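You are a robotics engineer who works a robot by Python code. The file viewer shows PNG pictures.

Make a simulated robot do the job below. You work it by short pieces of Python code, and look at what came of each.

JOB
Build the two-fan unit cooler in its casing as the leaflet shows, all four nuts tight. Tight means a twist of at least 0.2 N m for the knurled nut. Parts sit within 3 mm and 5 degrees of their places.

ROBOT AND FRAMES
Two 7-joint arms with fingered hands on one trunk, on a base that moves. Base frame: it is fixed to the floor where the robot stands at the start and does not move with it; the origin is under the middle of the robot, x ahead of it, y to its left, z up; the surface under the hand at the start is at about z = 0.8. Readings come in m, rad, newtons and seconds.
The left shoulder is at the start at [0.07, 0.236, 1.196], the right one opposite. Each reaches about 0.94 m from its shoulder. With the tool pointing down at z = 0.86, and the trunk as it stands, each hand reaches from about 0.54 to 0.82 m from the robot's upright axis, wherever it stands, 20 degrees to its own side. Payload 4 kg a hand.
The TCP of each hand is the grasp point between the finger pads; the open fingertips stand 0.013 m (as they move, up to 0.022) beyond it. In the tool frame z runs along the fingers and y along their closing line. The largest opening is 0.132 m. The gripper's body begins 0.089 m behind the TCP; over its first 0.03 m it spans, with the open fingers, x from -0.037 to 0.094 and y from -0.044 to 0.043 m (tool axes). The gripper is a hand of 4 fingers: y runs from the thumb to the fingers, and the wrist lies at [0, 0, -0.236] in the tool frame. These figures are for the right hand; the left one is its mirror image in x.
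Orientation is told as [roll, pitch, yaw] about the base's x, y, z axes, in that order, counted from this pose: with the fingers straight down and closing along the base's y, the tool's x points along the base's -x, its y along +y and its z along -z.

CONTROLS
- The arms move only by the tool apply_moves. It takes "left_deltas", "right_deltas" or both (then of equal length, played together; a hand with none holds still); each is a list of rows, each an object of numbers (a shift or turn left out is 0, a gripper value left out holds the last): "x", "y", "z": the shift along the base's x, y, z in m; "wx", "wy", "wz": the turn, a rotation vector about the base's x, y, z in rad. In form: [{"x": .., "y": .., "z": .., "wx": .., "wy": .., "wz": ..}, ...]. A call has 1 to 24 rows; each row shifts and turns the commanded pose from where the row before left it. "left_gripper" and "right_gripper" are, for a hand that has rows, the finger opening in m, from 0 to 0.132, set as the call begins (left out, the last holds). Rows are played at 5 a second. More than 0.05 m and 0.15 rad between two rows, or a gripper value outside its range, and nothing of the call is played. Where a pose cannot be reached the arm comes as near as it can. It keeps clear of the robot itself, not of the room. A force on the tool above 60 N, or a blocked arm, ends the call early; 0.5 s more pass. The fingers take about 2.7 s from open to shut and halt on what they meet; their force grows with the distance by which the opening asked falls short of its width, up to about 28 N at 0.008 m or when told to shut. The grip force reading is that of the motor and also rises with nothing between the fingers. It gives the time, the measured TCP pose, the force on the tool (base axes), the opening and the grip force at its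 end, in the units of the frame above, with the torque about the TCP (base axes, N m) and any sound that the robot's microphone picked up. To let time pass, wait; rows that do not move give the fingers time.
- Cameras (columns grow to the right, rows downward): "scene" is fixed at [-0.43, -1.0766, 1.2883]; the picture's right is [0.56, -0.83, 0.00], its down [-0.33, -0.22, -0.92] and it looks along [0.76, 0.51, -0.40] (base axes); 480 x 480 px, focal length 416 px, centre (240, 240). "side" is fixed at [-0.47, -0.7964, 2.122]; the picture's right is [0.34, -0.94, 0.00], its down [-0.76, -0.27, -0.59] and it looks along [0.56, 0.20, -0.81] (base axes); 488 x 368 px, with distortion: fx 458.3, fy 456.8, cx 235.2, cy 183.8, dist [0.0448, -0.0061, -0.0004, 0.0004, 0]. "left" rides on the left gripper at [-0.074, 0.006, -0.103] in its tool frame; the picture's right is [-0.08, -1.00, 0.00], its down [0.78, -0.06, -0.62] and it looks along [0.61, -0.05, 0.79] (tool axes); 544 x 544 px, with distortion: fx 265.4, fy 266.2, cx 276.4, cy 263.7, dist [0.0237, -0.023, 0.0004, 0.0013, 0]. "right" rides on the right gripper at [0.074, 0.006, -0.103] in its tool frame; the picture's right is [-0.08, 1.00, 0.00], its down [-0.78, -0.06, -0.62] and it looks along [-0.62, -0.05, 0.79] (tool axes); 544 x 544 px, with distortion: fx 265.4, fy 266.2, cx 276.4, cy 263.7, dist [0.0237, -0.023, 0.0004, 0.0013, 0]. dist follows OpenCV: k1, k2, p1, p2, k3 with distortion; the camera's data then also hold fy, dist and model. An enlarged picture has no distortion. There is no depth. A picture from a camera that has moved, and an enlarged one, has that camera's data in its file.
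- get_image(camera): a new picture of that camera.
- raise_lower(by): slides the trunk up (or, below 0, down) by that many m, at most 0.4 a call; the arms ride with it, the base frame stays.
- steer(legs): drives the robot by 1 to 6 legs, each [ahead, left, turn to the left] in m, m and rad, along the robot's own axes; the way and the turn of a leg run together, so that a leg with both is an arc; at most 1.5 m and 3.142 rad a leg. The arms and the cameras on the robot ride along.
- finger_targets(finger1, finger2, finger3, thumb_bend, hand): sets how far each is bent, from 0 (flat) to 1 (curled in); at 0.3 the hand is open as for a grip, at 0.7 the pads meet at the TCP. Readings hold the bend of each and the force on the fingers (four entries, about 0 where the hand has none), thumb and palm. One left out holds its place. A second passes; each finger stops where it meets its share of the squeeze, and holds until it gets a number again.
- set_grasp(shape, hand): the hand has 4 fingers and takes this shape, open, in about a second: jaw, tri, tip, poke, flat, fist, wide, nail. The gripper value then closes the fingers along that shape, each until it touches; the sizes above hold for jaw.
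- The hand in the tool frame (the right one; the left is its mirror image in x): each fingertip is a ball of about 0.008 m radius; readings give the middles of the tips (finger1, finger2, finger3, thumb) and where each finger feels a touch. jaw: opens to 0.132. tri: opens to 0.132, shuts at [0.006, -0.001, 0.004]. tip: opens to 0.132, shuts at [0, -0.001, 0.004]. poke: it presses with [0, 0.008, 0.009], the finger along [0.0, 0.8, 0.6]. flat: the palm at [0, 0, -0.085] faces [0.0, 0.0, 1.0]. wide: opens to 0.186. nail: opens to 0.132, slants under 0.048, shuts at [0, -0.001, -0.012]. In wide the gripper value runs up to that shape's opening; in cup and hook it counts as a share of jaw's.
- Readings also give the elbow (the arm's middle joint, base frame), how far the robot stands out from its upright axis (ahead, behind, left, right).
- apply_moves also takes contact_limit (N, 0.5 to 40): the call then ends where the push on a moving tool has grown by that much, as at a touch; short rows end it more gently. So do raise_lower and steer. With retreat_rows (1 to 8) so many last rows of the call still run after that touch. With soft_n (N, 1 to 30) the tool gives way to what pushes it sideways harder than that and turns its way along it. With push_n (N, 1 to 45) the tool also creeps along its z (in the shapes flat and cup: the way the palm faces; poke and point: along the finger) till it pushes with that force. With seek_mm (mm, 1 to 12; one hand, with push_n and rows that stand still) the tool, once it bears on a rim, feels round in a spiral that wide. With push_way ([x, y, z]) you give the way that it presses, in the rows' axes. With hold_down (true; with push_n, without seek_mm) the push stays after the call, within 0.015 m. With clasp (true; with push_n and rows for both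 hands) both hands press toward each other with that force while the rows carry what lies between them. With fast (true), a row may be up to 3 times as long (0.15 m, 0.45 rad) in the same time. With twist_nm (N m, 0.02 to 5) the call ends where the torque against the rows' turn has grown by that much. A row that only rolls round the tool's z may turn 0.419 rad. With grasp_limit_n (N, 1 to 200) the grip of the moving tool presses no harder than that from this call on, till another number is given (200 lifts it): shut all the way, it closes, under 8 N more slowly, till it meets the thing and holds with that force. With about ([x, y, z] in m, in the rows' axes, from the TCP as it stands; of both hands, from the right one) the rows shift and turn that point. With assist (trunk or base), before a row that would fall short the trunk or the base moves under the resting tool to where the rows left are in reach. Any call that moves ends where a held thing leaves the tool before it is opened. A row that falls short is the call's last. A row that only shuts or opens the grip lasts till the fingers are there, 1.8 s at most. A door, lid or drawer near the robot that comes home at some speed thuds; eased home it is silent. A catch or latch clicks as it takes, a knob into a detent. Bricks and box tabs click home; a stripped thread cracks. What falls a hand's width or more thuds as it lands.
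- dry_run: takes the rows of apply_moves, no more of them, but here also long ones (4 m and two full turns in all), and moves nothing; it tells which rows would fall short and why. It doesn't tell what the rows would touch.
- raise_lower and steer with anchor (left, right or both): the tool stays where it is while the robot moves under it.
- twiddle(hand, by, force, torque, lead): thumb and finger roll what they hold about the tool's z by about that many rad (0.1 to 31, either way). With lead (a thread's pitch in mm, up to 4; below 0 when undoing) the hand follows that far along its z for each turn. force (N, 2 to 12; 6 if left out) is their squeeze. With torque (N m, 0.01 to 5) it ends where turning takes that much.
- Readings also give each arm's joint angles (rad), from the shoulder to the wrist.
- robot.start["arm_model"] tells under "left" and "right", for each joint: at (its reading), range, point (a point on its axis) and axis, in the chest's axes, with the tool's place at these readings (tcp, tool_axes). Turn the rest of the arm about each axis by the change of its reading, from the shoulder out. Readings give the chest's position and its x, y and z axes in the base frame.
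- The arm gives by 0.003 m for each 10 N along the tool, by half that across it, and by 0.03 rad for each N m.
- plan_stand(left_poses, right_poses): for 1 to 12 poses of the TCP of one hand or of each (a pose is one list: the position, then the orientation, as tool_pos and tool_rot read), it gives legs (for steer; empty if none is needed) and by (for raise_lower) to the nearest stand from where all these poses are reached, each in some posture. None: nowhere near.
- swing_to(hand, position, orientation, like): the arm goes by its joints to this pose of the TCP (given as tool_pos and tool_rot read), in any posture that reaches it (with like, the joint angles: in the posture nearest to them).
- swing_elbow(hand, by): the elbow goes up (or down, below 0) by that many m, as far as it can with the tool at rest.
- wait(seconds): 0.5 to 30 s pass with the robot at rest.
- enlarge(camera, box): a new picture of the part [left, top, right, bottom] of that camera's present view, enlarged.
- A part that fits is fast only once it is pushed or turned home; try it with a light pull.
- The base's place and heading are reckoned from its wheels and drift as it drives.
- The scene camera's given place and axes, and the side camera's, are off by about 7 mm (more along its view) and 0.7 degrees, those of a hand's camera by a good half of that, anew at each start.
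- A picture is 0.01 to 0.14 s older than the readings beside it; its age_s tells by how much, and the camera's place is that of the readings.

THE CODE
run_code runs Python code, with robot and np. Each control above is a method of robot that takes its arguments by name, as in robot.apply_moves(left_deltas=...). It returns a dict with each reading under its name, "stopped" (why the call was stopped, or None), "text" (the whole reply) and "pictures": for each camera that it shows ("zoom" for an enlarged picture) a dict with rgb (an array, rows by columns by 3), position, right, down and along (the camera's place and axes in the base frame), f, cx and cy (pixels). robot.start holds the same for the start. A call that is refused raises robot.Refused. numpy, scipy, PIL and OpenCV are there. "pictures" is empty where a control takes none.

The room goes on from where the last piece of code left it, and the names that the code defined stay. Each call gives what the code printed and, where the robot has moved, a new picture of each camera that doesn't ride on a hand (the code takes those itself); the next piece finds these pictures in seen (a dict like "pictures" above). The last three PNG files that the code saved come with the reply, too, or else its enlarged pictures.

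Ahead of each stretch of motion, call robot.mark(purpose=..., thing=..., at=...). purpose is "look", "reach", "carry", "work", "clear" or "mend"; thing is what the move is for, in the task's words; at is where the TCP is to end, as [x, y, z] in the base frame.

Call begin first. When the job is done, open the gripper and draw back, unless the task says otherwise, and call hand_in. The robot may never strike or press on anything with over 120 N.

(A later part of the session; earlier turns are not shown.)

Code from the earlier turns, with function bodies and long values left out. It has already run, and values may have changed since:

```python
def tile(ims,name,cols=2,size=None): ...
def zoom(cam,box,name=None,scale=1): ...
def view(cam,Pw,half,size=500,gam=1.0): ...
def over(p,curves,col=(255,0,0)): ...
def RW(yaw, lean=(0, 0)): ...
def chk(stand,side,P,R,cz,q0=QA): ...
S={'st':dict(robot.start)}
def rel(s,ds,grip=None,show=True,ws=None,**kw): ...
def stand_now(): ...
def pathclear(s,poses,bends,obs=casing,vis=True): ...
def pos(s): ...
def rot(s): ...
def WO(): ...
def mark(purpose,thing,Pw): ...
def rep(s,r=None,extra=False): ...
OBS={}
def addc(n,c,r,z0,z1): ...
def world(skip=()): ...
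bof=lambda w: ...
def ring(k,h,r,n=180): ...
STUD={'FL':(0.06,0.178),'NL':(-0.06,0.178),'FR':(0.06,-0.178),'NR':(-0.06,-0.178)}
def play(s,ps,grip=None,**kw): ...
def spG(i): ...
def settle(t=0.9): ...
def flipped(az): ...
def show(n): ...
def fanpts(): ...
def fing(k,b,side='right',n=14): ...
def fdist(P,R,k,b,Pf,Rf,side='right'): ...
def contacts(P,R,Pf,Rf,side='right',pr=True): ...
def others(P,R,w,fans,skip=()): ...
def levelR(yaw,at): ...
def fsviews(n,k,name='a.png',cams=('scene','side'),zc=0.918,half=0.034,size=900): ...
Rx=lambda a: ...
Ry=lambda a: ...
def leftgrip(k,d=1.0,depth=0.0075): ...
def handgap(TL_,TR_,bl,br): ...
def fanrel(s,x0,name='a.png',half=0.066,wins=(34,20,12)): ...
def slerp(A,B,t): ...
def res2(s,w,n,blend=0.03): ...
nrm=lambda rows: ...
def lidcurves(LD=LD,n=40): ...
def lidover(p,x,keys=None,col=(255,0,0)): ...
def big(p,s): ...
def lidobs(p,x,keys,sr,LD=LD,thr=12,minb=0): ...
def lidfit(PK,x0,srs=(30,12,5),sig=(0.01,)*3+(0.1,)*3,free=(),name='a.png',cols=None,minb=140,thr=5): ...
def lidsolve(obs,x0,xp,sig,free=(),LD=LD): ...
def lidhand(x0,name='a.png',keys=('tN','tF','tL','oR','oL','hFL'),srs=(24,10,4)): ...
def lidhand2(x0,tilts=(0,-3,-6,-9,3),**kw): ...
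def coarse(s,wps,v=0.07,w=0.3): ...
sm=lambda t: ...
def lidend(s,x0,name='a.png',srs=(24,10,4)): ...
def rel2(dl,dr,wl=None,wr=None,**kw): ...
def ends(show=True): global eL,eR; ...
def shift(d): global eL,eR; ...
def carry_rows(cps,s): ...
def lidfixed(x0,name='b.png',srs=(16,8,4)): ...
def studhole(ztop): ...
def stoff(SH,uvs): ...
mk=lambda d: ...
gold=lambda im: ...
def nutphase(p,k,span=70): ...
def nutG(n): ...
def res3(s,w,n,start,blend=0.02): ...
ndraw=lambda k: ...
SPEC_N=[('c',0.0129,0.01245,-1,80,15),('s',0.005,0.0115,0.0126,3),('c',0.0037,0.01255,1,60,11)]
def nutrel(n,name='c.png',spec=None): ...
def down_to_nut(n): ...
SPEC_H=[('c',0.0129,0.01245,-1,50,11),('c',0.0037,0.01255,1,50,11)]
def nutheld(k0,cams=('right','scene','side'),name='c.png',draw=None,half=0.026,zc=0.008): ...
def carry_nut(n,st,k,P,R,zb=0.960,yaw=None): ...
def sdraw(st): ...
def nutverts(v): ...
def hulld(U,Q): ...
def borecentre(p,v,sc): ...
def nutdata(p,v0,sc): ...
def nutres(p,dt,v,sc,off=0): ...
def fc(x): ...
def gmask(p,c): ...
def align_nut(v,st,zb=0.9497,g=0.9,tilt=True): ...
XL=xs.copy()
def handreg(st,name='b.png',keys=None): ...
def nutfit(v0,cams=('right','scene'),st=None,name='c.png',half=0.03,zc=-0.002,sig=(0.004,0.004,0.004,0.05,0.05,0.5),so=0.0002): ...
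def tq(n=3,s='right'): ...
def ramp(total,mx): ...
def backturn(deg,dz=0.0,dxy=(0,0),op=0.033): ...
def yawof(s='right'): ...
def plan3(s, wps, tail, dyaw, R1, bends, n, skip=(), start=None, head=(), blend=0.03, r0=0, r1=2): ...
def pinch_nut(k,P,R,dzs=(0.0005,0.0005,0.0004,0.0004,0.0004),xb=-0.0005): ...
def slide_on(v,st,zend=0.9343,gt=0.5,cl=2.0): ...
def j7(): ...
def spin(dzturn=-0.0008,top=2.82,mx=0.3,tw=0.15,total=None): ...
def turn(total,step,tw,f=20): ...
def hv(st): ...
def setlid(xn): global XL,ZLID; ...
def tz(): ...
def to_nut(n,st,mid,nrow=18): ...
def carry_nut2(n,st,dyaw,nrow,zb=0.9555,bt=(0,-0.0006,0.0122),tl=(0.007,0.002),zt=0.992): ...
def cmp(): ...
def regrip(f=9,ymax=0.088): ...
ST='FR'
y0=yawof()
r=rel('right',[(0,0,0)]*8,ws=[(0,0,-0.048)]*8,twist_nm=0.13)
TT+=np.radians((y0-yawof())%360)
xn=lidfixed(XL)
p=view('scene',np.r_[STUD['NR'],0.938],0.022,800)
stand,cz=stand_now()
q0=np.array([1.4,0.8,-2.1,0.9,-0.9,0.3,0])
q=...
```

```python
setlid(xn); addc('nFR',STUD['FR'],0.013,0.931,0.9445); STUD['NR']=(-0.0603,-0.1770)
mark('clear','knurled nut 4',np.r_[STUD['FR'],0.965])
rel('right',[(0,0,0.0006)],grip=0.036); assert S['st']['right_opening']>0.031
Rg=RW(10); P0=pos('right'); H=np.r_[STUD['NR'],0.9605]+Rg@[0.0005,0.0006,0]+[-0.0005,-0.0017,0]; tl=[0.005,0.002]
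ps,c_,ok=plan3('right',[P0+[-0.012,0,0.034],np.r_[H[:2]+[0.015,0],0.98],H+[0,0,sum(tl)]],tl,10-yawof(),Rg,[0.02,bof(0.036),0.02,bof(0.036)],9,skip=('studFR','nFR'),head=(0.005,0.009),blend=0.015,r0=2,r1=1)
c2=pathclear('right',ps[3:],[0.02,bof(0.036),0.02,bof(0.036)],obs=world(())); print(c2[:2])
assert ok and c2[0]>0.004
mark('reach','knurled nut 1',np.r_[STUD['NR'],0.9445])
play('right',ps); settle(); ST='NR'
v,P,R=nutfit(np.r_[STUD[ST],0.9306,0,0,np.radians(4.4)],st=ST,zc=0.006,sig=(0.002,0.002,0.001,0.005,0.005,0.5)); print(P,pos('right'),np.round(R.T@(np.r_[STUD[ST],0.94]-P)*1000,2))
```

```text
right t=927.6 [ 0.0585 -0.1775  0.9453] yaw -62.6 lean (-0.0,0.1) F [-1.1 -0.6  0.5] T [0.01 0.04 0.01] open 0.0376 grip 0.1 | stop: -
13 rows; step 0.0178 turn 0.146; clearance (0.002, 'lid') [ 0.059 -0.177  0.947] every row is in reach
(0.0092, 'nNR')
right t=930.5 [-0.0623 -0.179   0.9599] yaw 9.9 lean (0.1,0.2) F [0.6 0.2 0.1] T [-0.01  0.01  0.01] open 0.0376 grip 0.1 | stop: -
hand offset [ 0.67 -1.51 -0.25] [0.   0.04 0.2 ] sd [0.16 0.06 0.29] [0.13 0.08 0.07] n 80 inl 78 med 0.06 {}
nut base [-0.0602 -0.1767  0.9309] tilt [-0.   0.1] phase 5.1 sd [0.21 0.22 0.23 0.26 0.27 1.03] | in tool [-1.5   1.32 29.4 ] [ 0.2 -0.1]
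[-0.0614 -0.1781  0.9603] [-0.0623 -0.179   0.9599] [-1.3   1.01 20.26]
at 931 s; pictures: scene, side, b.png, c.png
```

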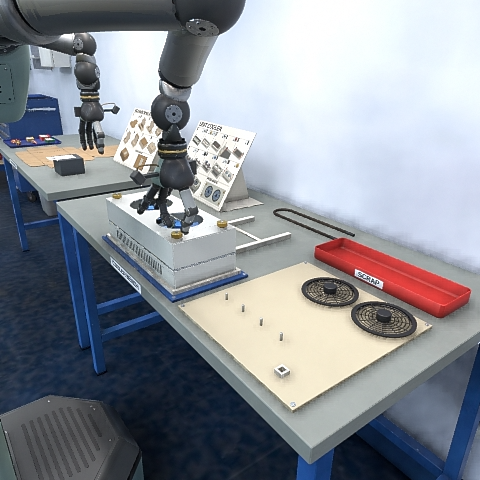

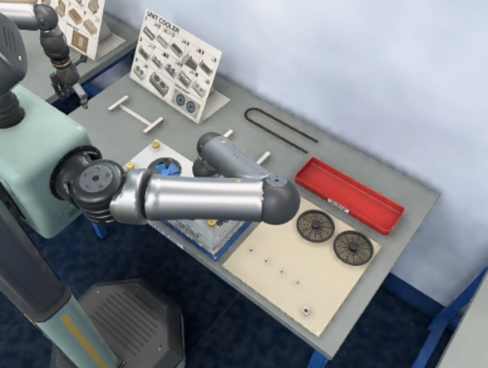

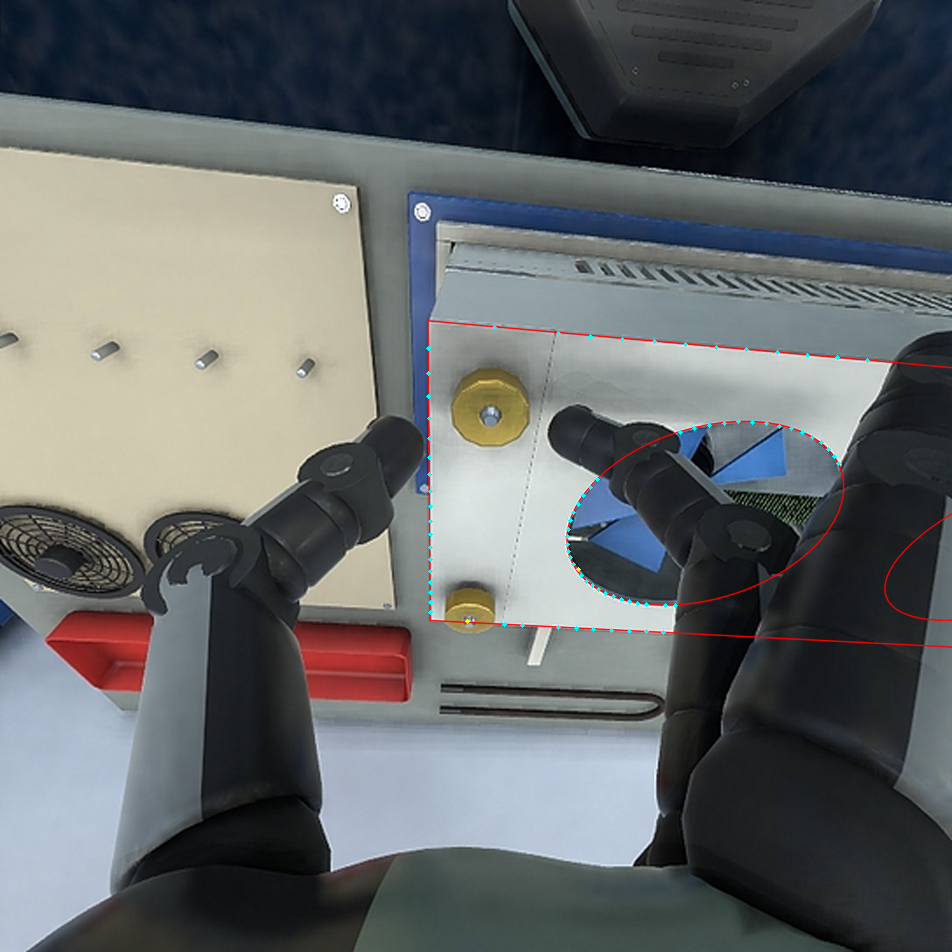

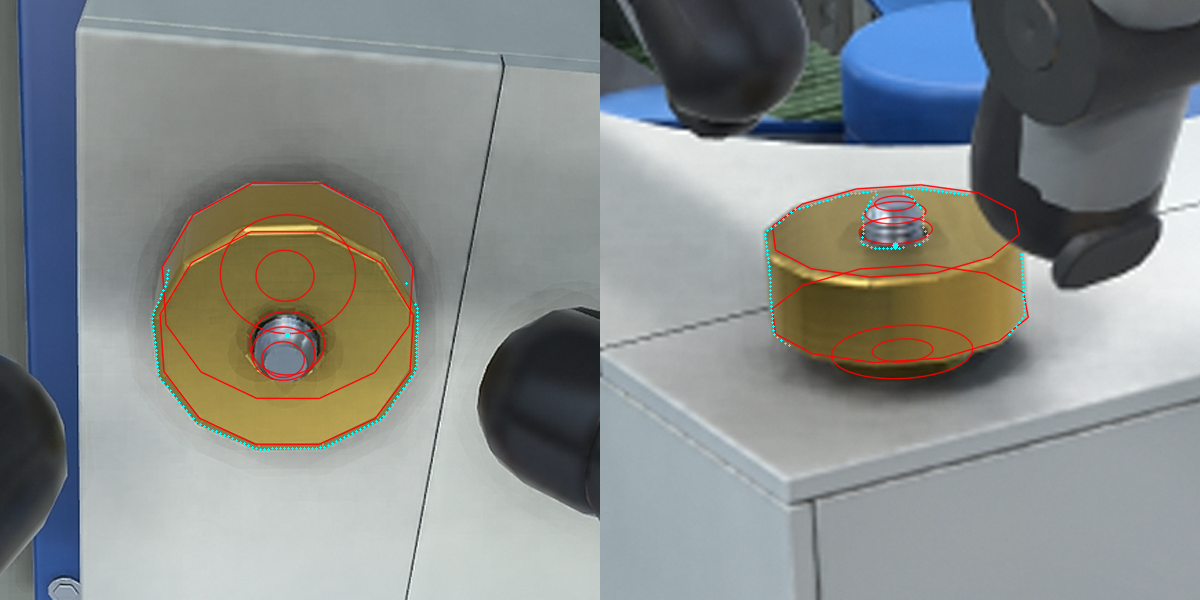

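```python
d=R@np.array([-0.0008,0.0015,0]); d[2]=0.9450-P[2]; print(d)
fr=np.array([0.2,0.27,0.22,0.14,0.09,0.05,0.03]); fl=np.array([0.45,0.35,0.2,0,0,0,0])
rel('right',[d*[0,0,1]*a+d*[1,1,0]*b for a,b in zip(fr,fl)],grip=0.032,contact_limit=3); settle(); rep('right',extra=True)
v,P,R=nutfit(np.r_[STUD[ST],0.9306,0,0,np.radians(4.4)],st=ST,zc=0.006,sig=(0.002,0.002,0.001,0.005,0.005,0.5)); e=R.T@(np.r_[STUD[ST],0.94]-P); print(P,pos('right'),np.round(e*1000,2))
```

```text
[ 0.0005  0.0016 -0.0153]
right t=932.2 [-0.0601 -0.1791  0.944 ] yaw 9.9 lean (0.1,0.2) F [ 0.7 -1.   0.4] T [-0.04 -0.04  0.  ] open 0.0321 grip 0.0 | stop: -
right t=932.2 [-0.0601 -0.1791  0.944 ] yaw 9.9 lean (0.1,0.2) F [ 0.7 -1.   0.4] T [-0.04 -0.04  0.  ] open 0.0321 grip 0.0 | stop: -
   q [1.67, 1.03, -2.1, 2.33, -1.21, -0.27, 1.08] cz 1.359 ff [0.0, 0.0, 0.1, 0.0, 0.0, 0.1] tips(mm) [[23.0, 101.8, -11.4], [0.3, 23.1, 5.2], [-23.1, 102.1, -11.7], [-0.4, -25.3, 2.7]]
hand offset [-0.4  -0.53 -0.65] [-0.05 -0.11  0.11] sd [0.24 0.07 0.4 ] [0.15 0.1  0.08] n 63 inl 60 med 0.07 {}
nut base [-0.0603 -0.1769  0.9309] tilt [-0.1  0.1] phase 6.9 sd [0.23 0.21 0.23 0.27 0.27 1.58] | in tool [-0.22 -0.34 13.93] [ 0.1 -0.1]
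[-0.0606 -0.1766  0.9449] [-0.0601 -0.1791  0.944 ] [-0.24 -0.46  4.87]
at 932 s; pictures: scene, side, b.png, c.png
```

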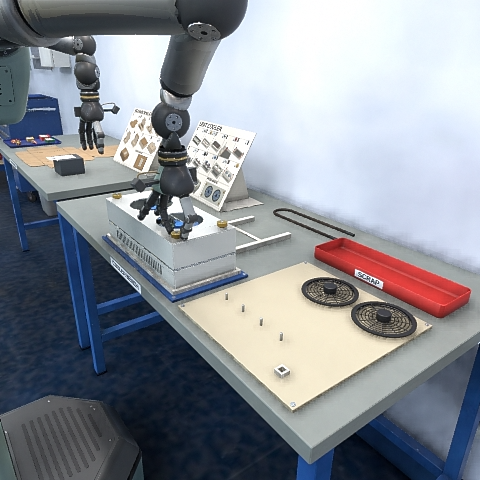

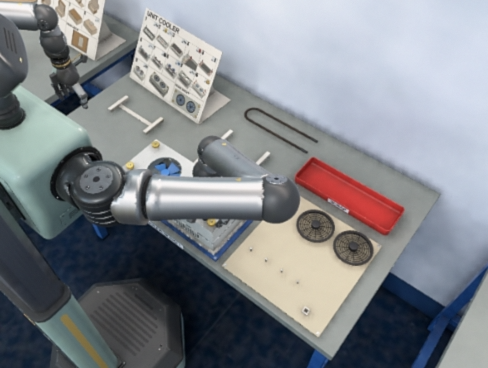

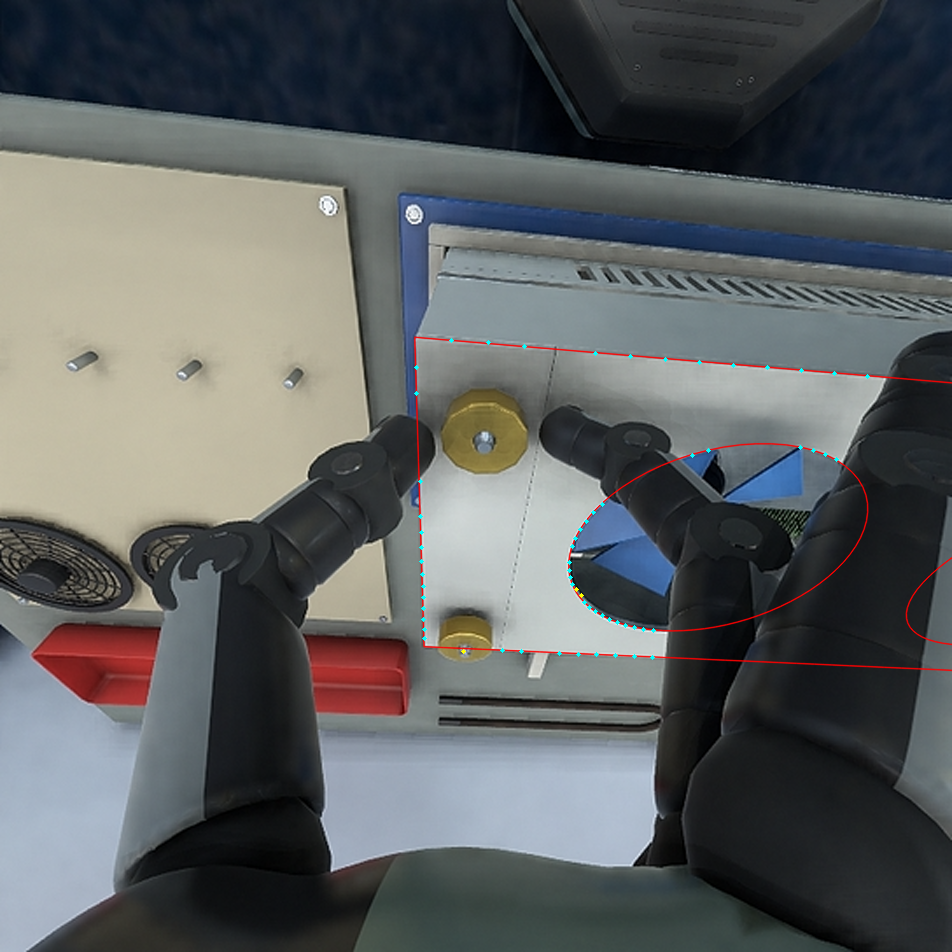

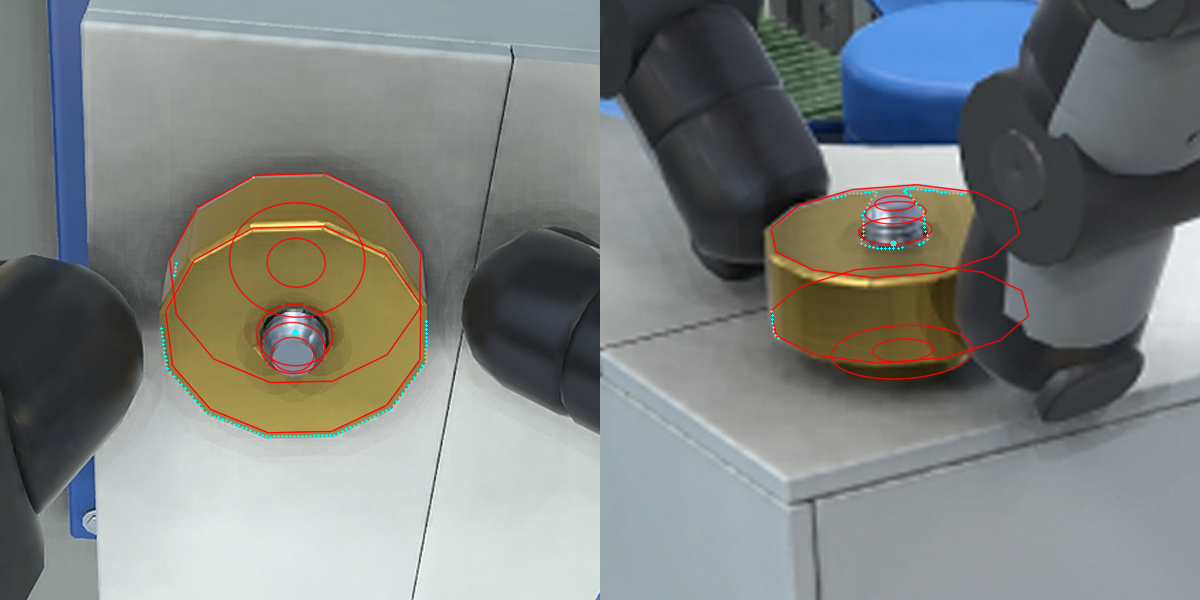

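```python
mark('work','knurled nut 1',np.r_[STUD['NR'],0.9445])
regrip(28,0.11); t0=tz(); q0=hv(ST)
r=rel('right',[(0,0,-0.00004)]*8,ws=[(0,0,-0.04)]*8,twist_nm=0.31-t0); rep('right',extra=True)
q=hv(ST); tile([q0['rgb'],q['rgb']],'b.png',2); print(r['stopped']); tq(1)
```

```text
right t=933.7 [-0.0607 -0.1783  0.9445] yaw 9.6 lean (0.0,0.1) F [ 0.4  0.1 -0.7] T [ 0.02 -0.   -0.13] open 0.0223 grip 27.9 | stop: -
   q [1.67, 1.03, -2.1, 2.33, -1.2, -0.27, 1.08] cz 1.359 ff [0.0, 24.7, 0.1, 0.1, 24.9, 0.0] tips(mm) [[22.7, 91.9, -4.4], [0.3, 15.6, 3.5], [-23.2, 91.5, -2.3], [0.6, -19.1, 1.8]]
   meanF [ 0.1  0.1 -0.1]   touch [None, [1.2, 12.6, 4.0], None, [-0.7, -12.3, 2.7]]
right t=936.1 [-0.0609 -0.1783  0.9445] yaw -8.0 lean (0.2,0.3) F [-1.5  1.4  0.4] T [-0.06 -0.01  0.19] open 0.0222 grip 27.8 | stop: -
right t=936.1 [-0.0609 -0.1783  0.9445] yaw -8.0 lean (0.2,0.3) F [-1.5  1.4  0.4] T [-0.06 -0.01  0.19] open 0.0222 grip 27.8 | stop: -
   q [1.65, 1.04, -2.08, 2.33, -1.22, -0.26, 1.39] cz 1.359 ff [0.0, 26.0, 0.0, 0.1, 24.8, 0.0] tips(mm) [[23.1, 81.6, 2.7], [0.3, 15.6, 3.5], [-23.0, 82.4, 2.2], [0.6, -19.1, 1.8]]
   touch [None, [-0.5, 11.8, 3.4], None, [0.3, -12.0, 3.4]]
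None
T [0.19] mean [-0.032 -0.001  0.19 ] F [-0.8  1.5  0.2]
at 937 s; pictures: scene, side, b.png
```

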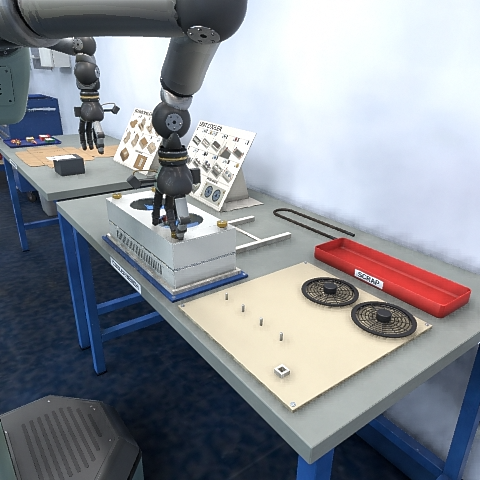

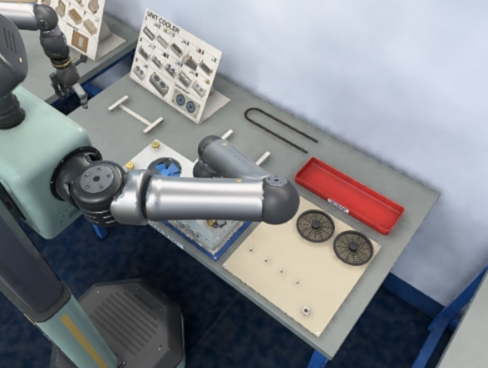

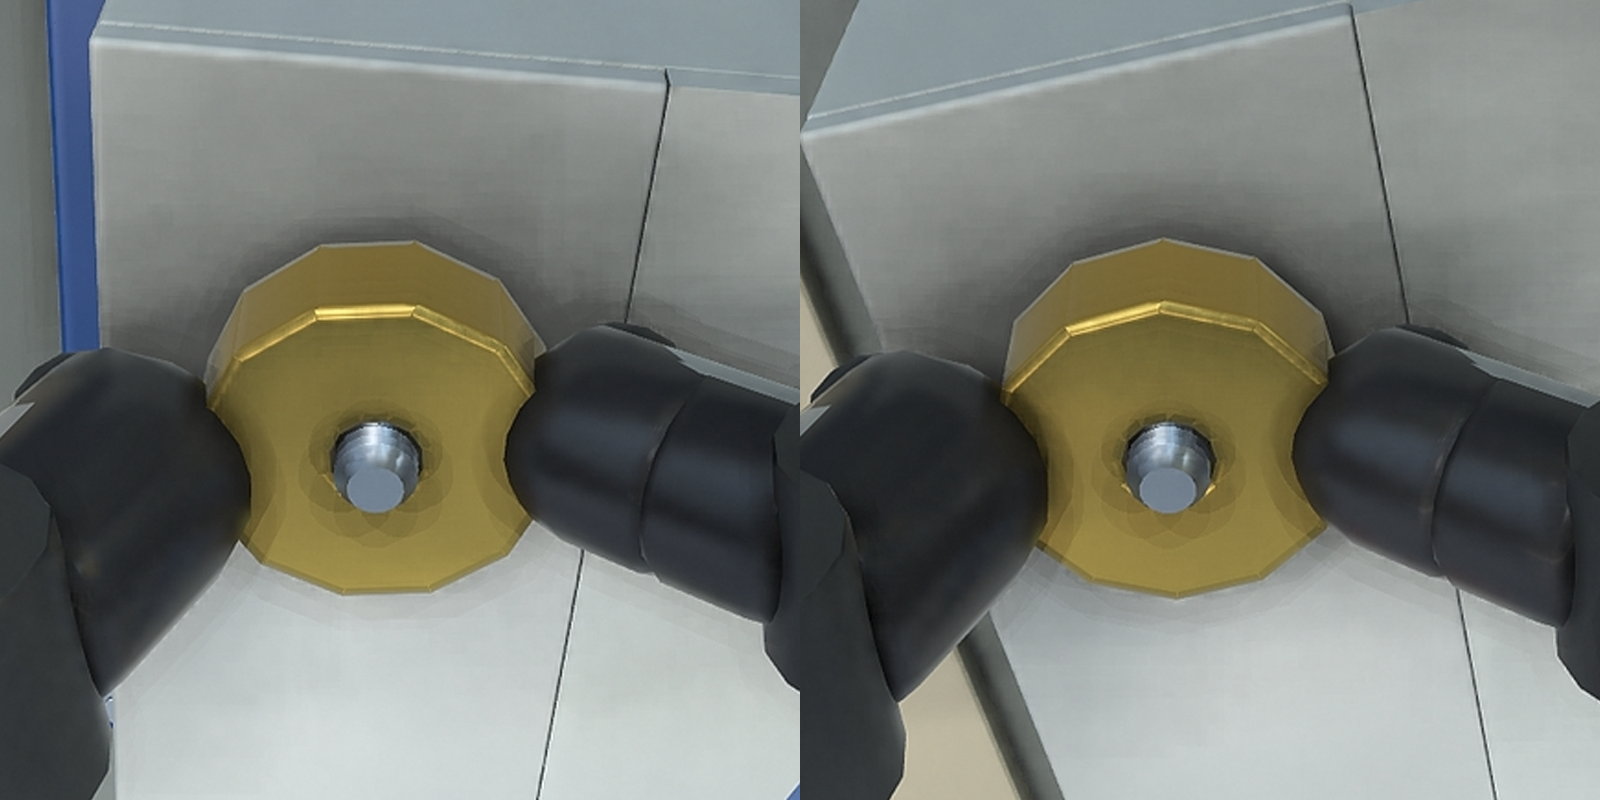

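```python
q0=q
r=rel('right',[(0,0,-0.00002)]*7,ws=[(0,0,-0.04)]*7,twist_nm=0.15); rep('right',extra=True)
q=hv(ST); tile([q0['rgb'],q['rgb']],'b.png',2); print(r['stopped']); tq(2)
```

```text
right t=938.6 [-0.0582 -0.1766  0.9503] yaw -22.5 lean (-0.1,0.1) F [-2.8  1.1  2.9] T [-0.07  0.02 -0.1 ] open 0.0178 grip 28.3 | stop: stopped in row 7 (right hand): the torque grew by the amount asked; the commanded pose is now the measured one
right t=938.6 [-0.0582 -0.1766  0.9503] yaw -22.5 lean (-0.1,0.1) F [-2.8  1.1  2.9] T [-0.07  0.02 -0.1 ] open 0.0178 grip 28.3 | stop: stopped in row 7 (right hand): the torque grew by the amount asked; the commanded pose is now the measured one
   q [1.64, 1.04, -2.05, 2.33, -1.23, -0.26, 1.64] cz 1.3629 ff [0.1, 24.0, 0.1, 0.0, 26.1, 0.1] tips(mm) [[22.9, 80.7, 3.0], [-0.2, 11.4, 2.9], [-23.0, 82.4, 2.2], [-0.1, -14.5, 0.4]]
   touch [None, [-0.6, 9.8, 11.4], None, [2.8, -15.2, 10.9]]
stopped in row 7 (right hand): the torque grew by the amount asked; the commanded pose is now the measured one
T [-0.08 -0.05] mean [-0.027  0.001 -0.065] F [-1.9  1.5  3.3]
at 940 s; pictures: scene, side, b.png
```

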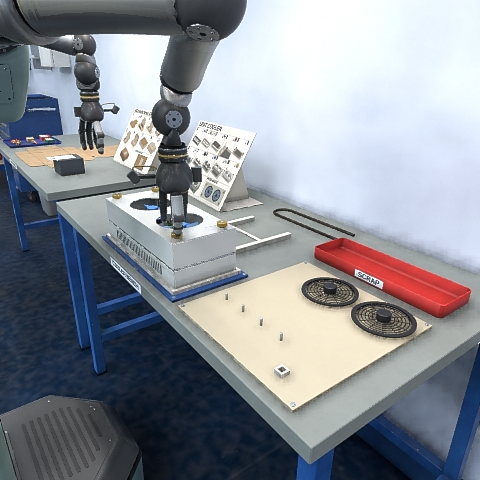

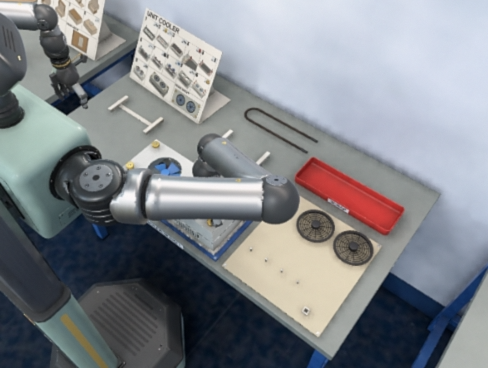

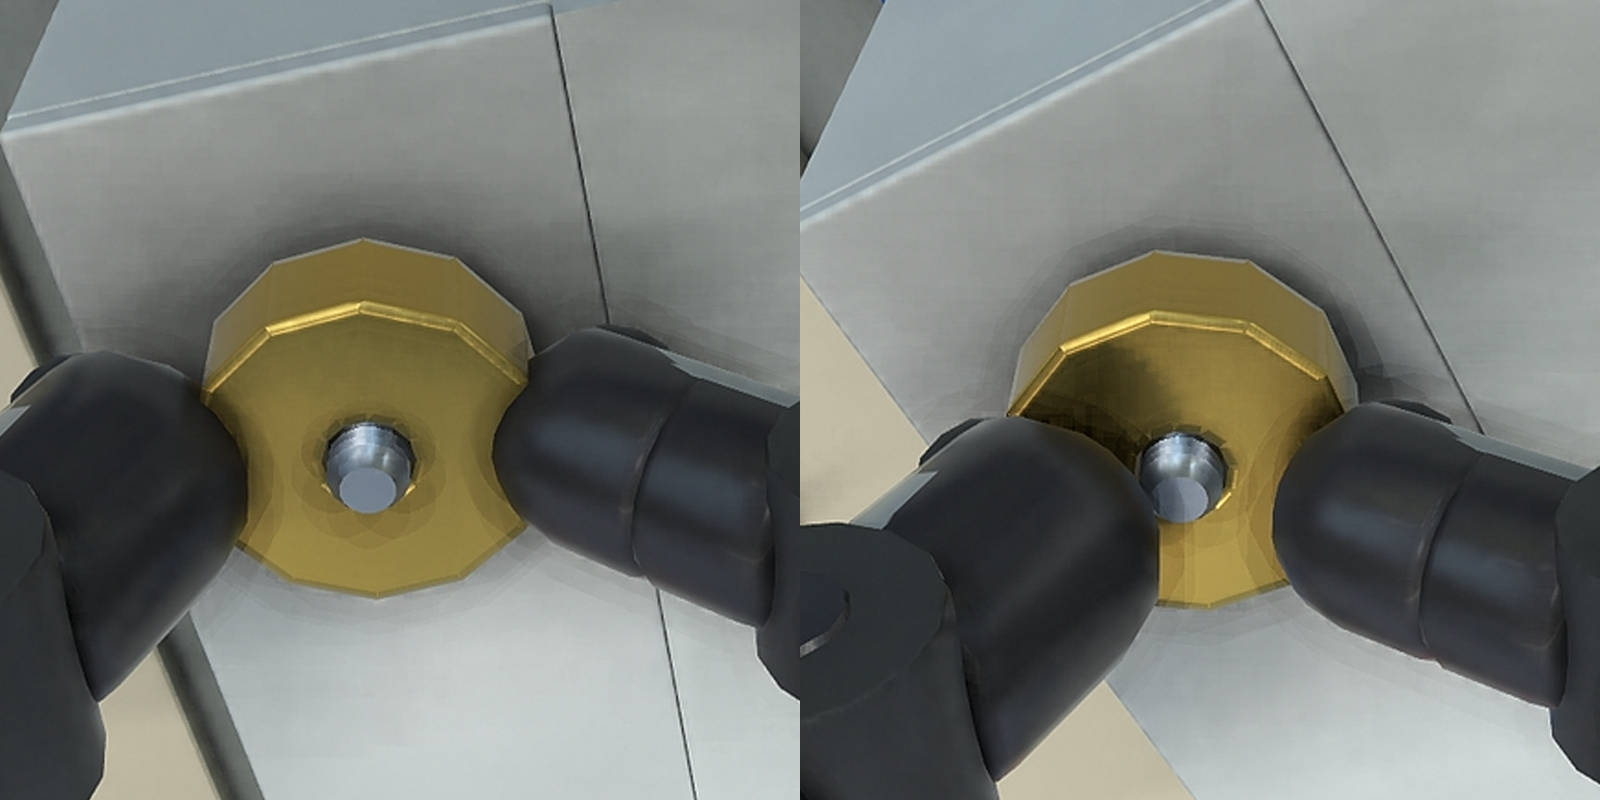

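```python
q0=q; ab=(WO()@(rot('right')@np.array([0.001,-0.0025,0]))).round(5).tolist()
r=rel('right',[(-0.0002,0.0001,-0.0002)]*2+[(0,0,0)]*5,ws=[(0,0,-0.025)]*7,twist_nm=0.40,about=ab); rep('right',extra=True)
q=hv(ST); tile([q0['rgb'],q['rgb']],'b.png',2); print(r['stopped']); tq(2)
```

```text
right t=940.9 [-0.0577 -0.1766  0.9506] yaw -25.5 lean (-0.1,0.4) F [-1.9  1.5  0.8] T [-0.01 -0.01  0.2 ] open 0.0173 grip 27.7 | stop: stopped in row 4 (right hand): the torque grew by the amount asked; the commanded pose is now the measured one
right t=940.9 [-0.0577 -0.1766  0.9506] yaw -25.5 lean (-0.1,0.4) F [-1.9  1.5  0.8] T [-0.01 -0.01  0.2 ] open 0.0173 grip 27.7 | stop: stopped in row 4 (right hand): the torque grew by the amount asked; the commanded pose is now the measured one
   q [1.64, 1.04, -2.05, 2.33, -1.24, -0.26, 1.7] cz 1.363 ff [0.1, 23.4, 0.1, 0.1, 27.2, 0.1] tips(mm) [[22.9, 80.7, 3.0], [-0.2, 11.4, 2.9], [-23.0, 82.4, 2.2], [-0.1, -14.5, 0.4]]
   touch [None, [-0.1, 8.8, 9.9], None, [2.3, -15.9, 12.2]]
stopped in row 4 (right hand): the torque grew by the amount asked; the commanded pose is now the measured one
T [0.22 0.21] mean [-0.008 -0.008  0.215] F [-1.2  1.6  1.2]
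at 942 s; pictures: scene, side, b.png
```

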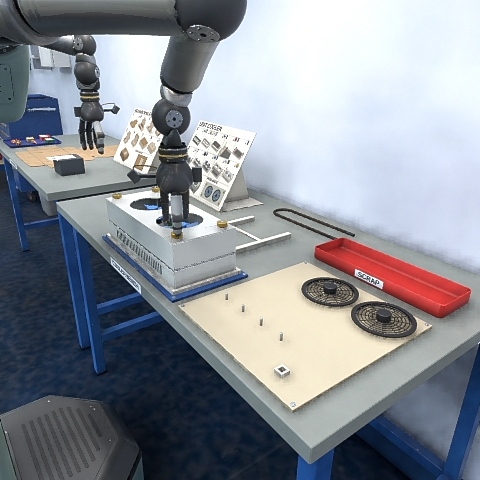

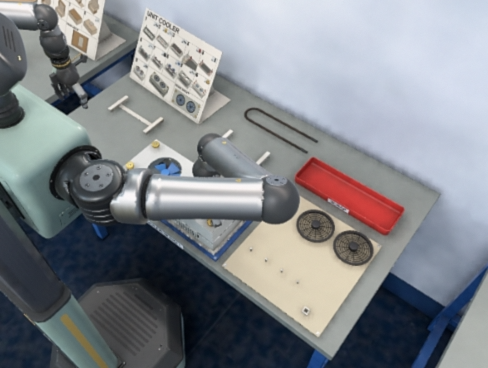

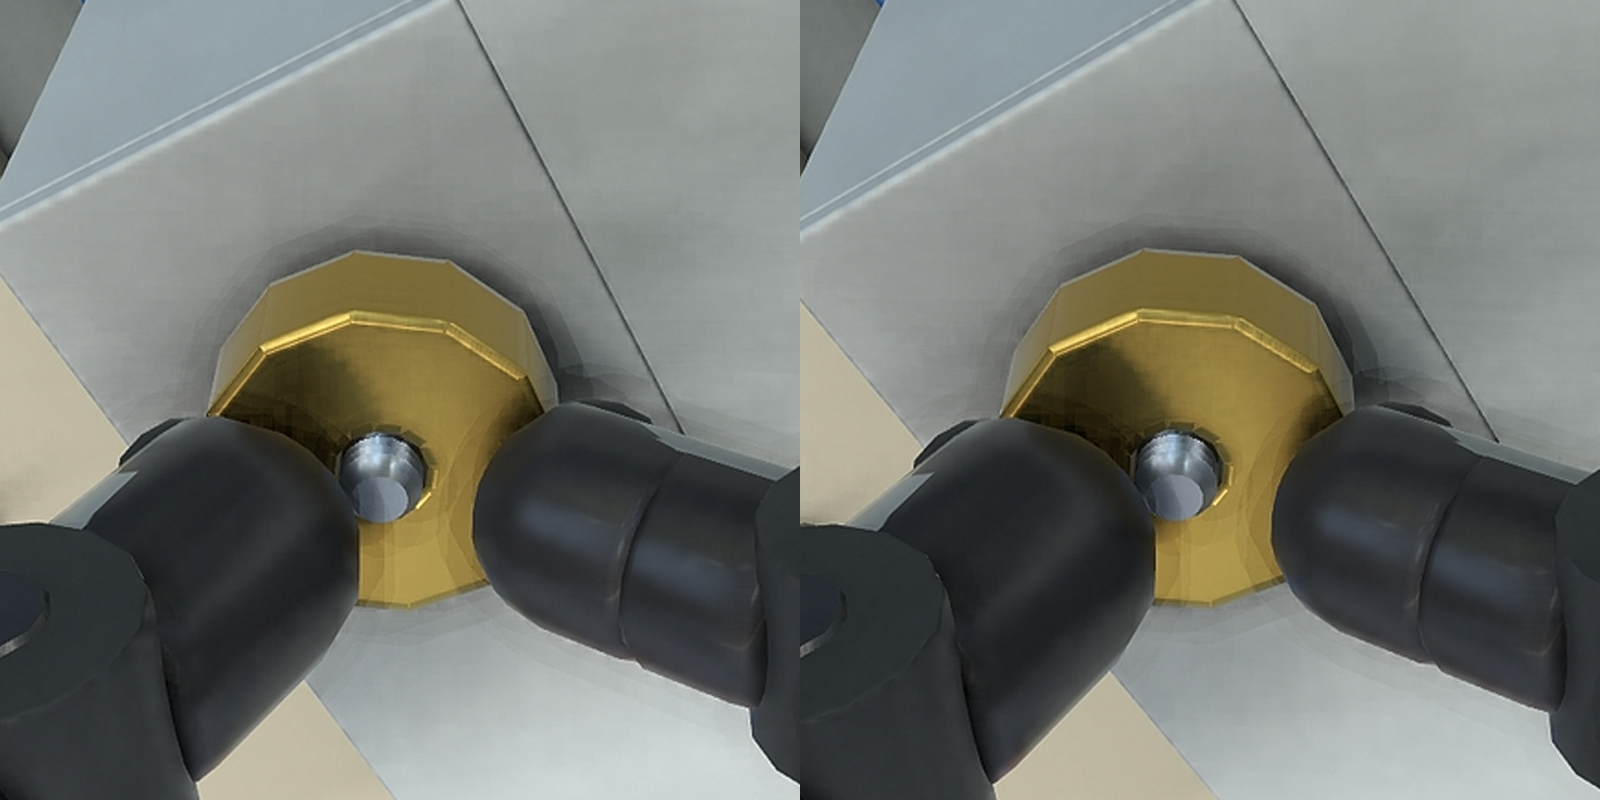

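```python
q0=q; ab=(WO()@(rot('right')@np.array([0.001,-0.003,0]))).round(5).tolist()
r=rel('right',[(0,0,-0.0002)]*3,ws=[(0,0,-0.012)]*3,twist_nm=0.28,about=ab); rep('right',extra=True)
q=hv(ST); tile([q0['rgb'],q['rgb']],'b.png',2); print(r['stopped']); tq(2)
```

```text
right t=942.7 [-0.0586 -0.1764  0.9514] yaw -27.0 lean (-0.0,0.3) F [-0.   1.6  2. ] T [ 0.05 -0.03  0.39] open 0.0173 grip 27.7 | stop: -
right t=942.7 [-0.0586 -0.1764  0.9514] yaw -27.0 lean (-0.0,0.3) F [-0.   1.6  2. ] T [ 0.05 -0.03  0.39] open 0.0173 grip 27.7 | stop: -
   q [1.63, 1.04, -2.05, 2.33, -1.24, -0.26, 1.72] cz 1.363 ff [0.0, 24.2, 0.1, 0.0, 25.0, 0.0] tips(mm) [[22.9, 80.7, 3.0], [-0.2, 11.4, 2.9], [-23.0, 82.4, 2.2], [-0.1, -14.5, 0.4]]
   touch [None, [0.0, 10.2, 10.3], None, [3.2, -15.5, 12.5]]
None
T [0.4  0.39] mean [-0.011  0.001  0.395] F [-0.2  2.2  3.4]
at 944 s; pictures: scene, side, b.png
```

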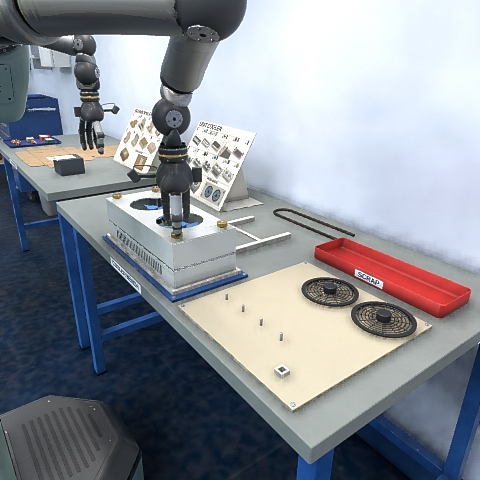

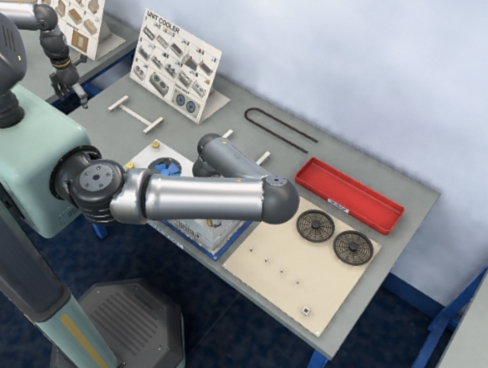

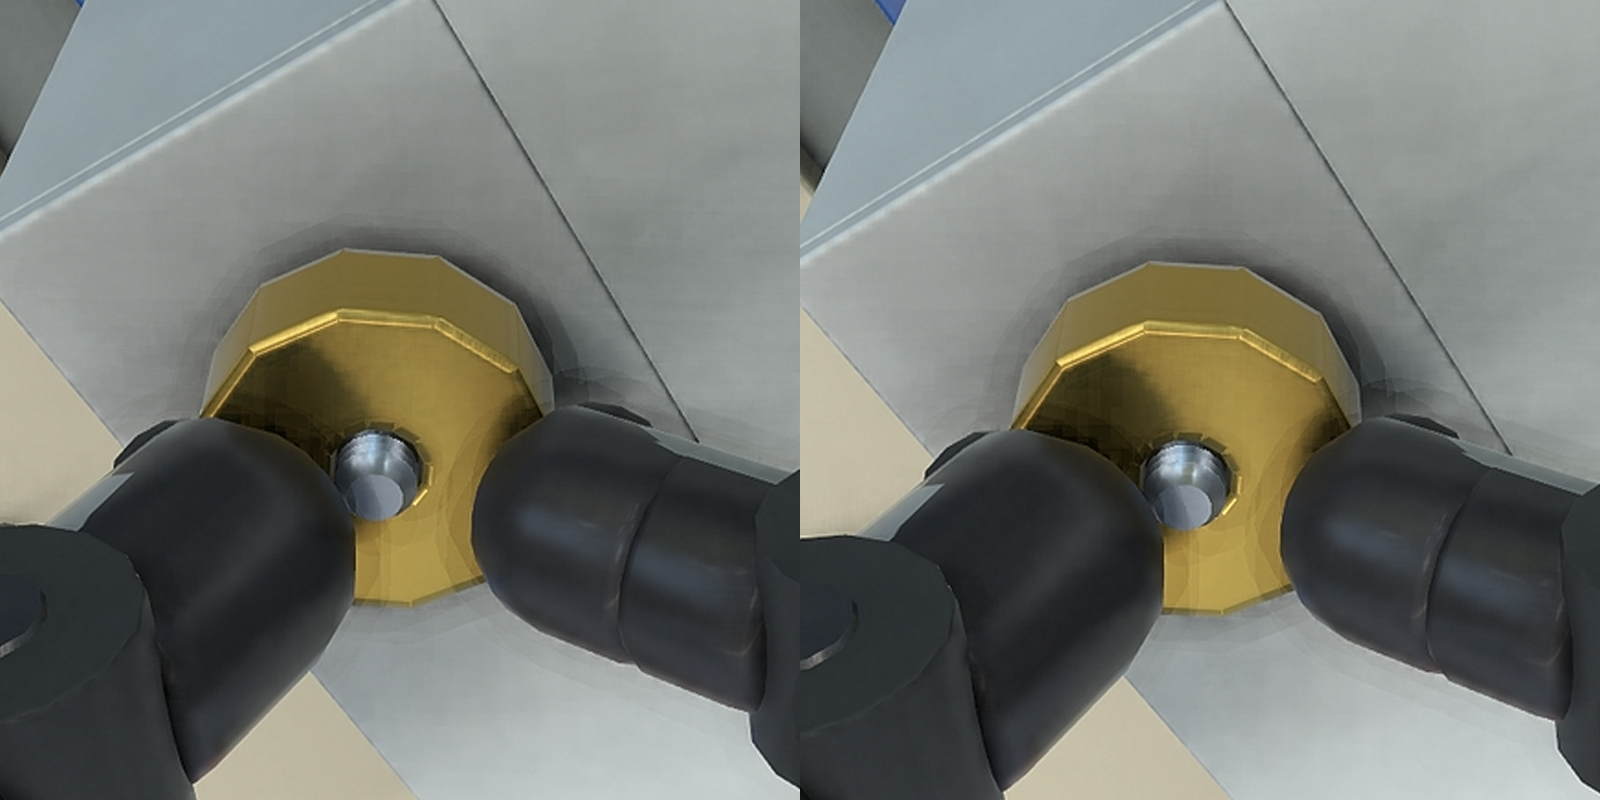

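```python
g1=np.array([0.1987,-0.401,0.8185]); g2=np.array([0.2045,-0.5422,0.8185])
ims=[]
for g in (g1,g2):
    p=view('scene',g,0.08,900,gam=0.6); kk=np.r_[g[:2],0,0,0]
    ims.append(over(p,[ring(kk,0.8185,0.064),ring(kk,0.831,0.014)]))
tile(ims,'a.png',2)
ims=[]
for g in (g1,g2):
    p=view('side',g,0.08,900,gam=0.6); kk=np.r_[g[:2],0,0,0]
    ims.append(over(p,[ring(kk,0.8185,0.064),ring(kk,0.831,0.014)]))
tile(ims,'b.png',2)
p=zoom('scene',[182,165,228,211]); tile([big(p,1.6)['rgb']],'c.png',1)
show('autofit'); print(SPEC_N,SPEC_H); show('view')
```

```text
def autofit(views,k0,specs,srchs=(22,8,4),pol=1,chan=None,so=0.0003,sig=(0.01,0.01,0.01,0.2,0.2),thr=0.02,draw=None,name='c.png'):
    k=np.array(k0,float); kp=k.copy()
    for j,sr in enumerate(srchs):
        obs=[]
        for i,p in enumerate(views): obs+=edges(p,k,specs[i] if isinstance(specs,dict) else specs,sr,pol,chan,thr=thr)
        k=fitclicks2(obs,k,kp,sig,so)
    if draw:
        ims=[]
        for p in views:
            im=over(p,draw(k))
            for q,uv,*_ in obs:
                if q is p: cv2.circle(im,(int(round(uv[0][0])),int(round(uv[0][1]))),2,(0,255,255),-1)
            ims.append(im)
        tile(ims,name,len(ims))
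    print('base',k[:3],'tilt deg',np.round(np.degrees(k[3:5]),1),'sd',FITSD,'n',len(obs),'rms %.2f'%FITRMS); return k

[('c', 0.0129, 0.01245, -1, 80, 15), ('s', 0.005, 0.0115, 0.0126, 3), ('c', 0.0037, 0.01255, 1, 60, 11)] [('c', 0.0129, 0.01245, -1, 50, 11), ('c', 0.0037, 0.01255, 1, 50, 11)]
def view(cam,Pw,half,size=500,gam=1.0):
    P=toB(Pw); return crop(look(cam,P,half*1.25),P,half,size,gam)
at 944 s; pictures: a.png, b.png, c.png
```

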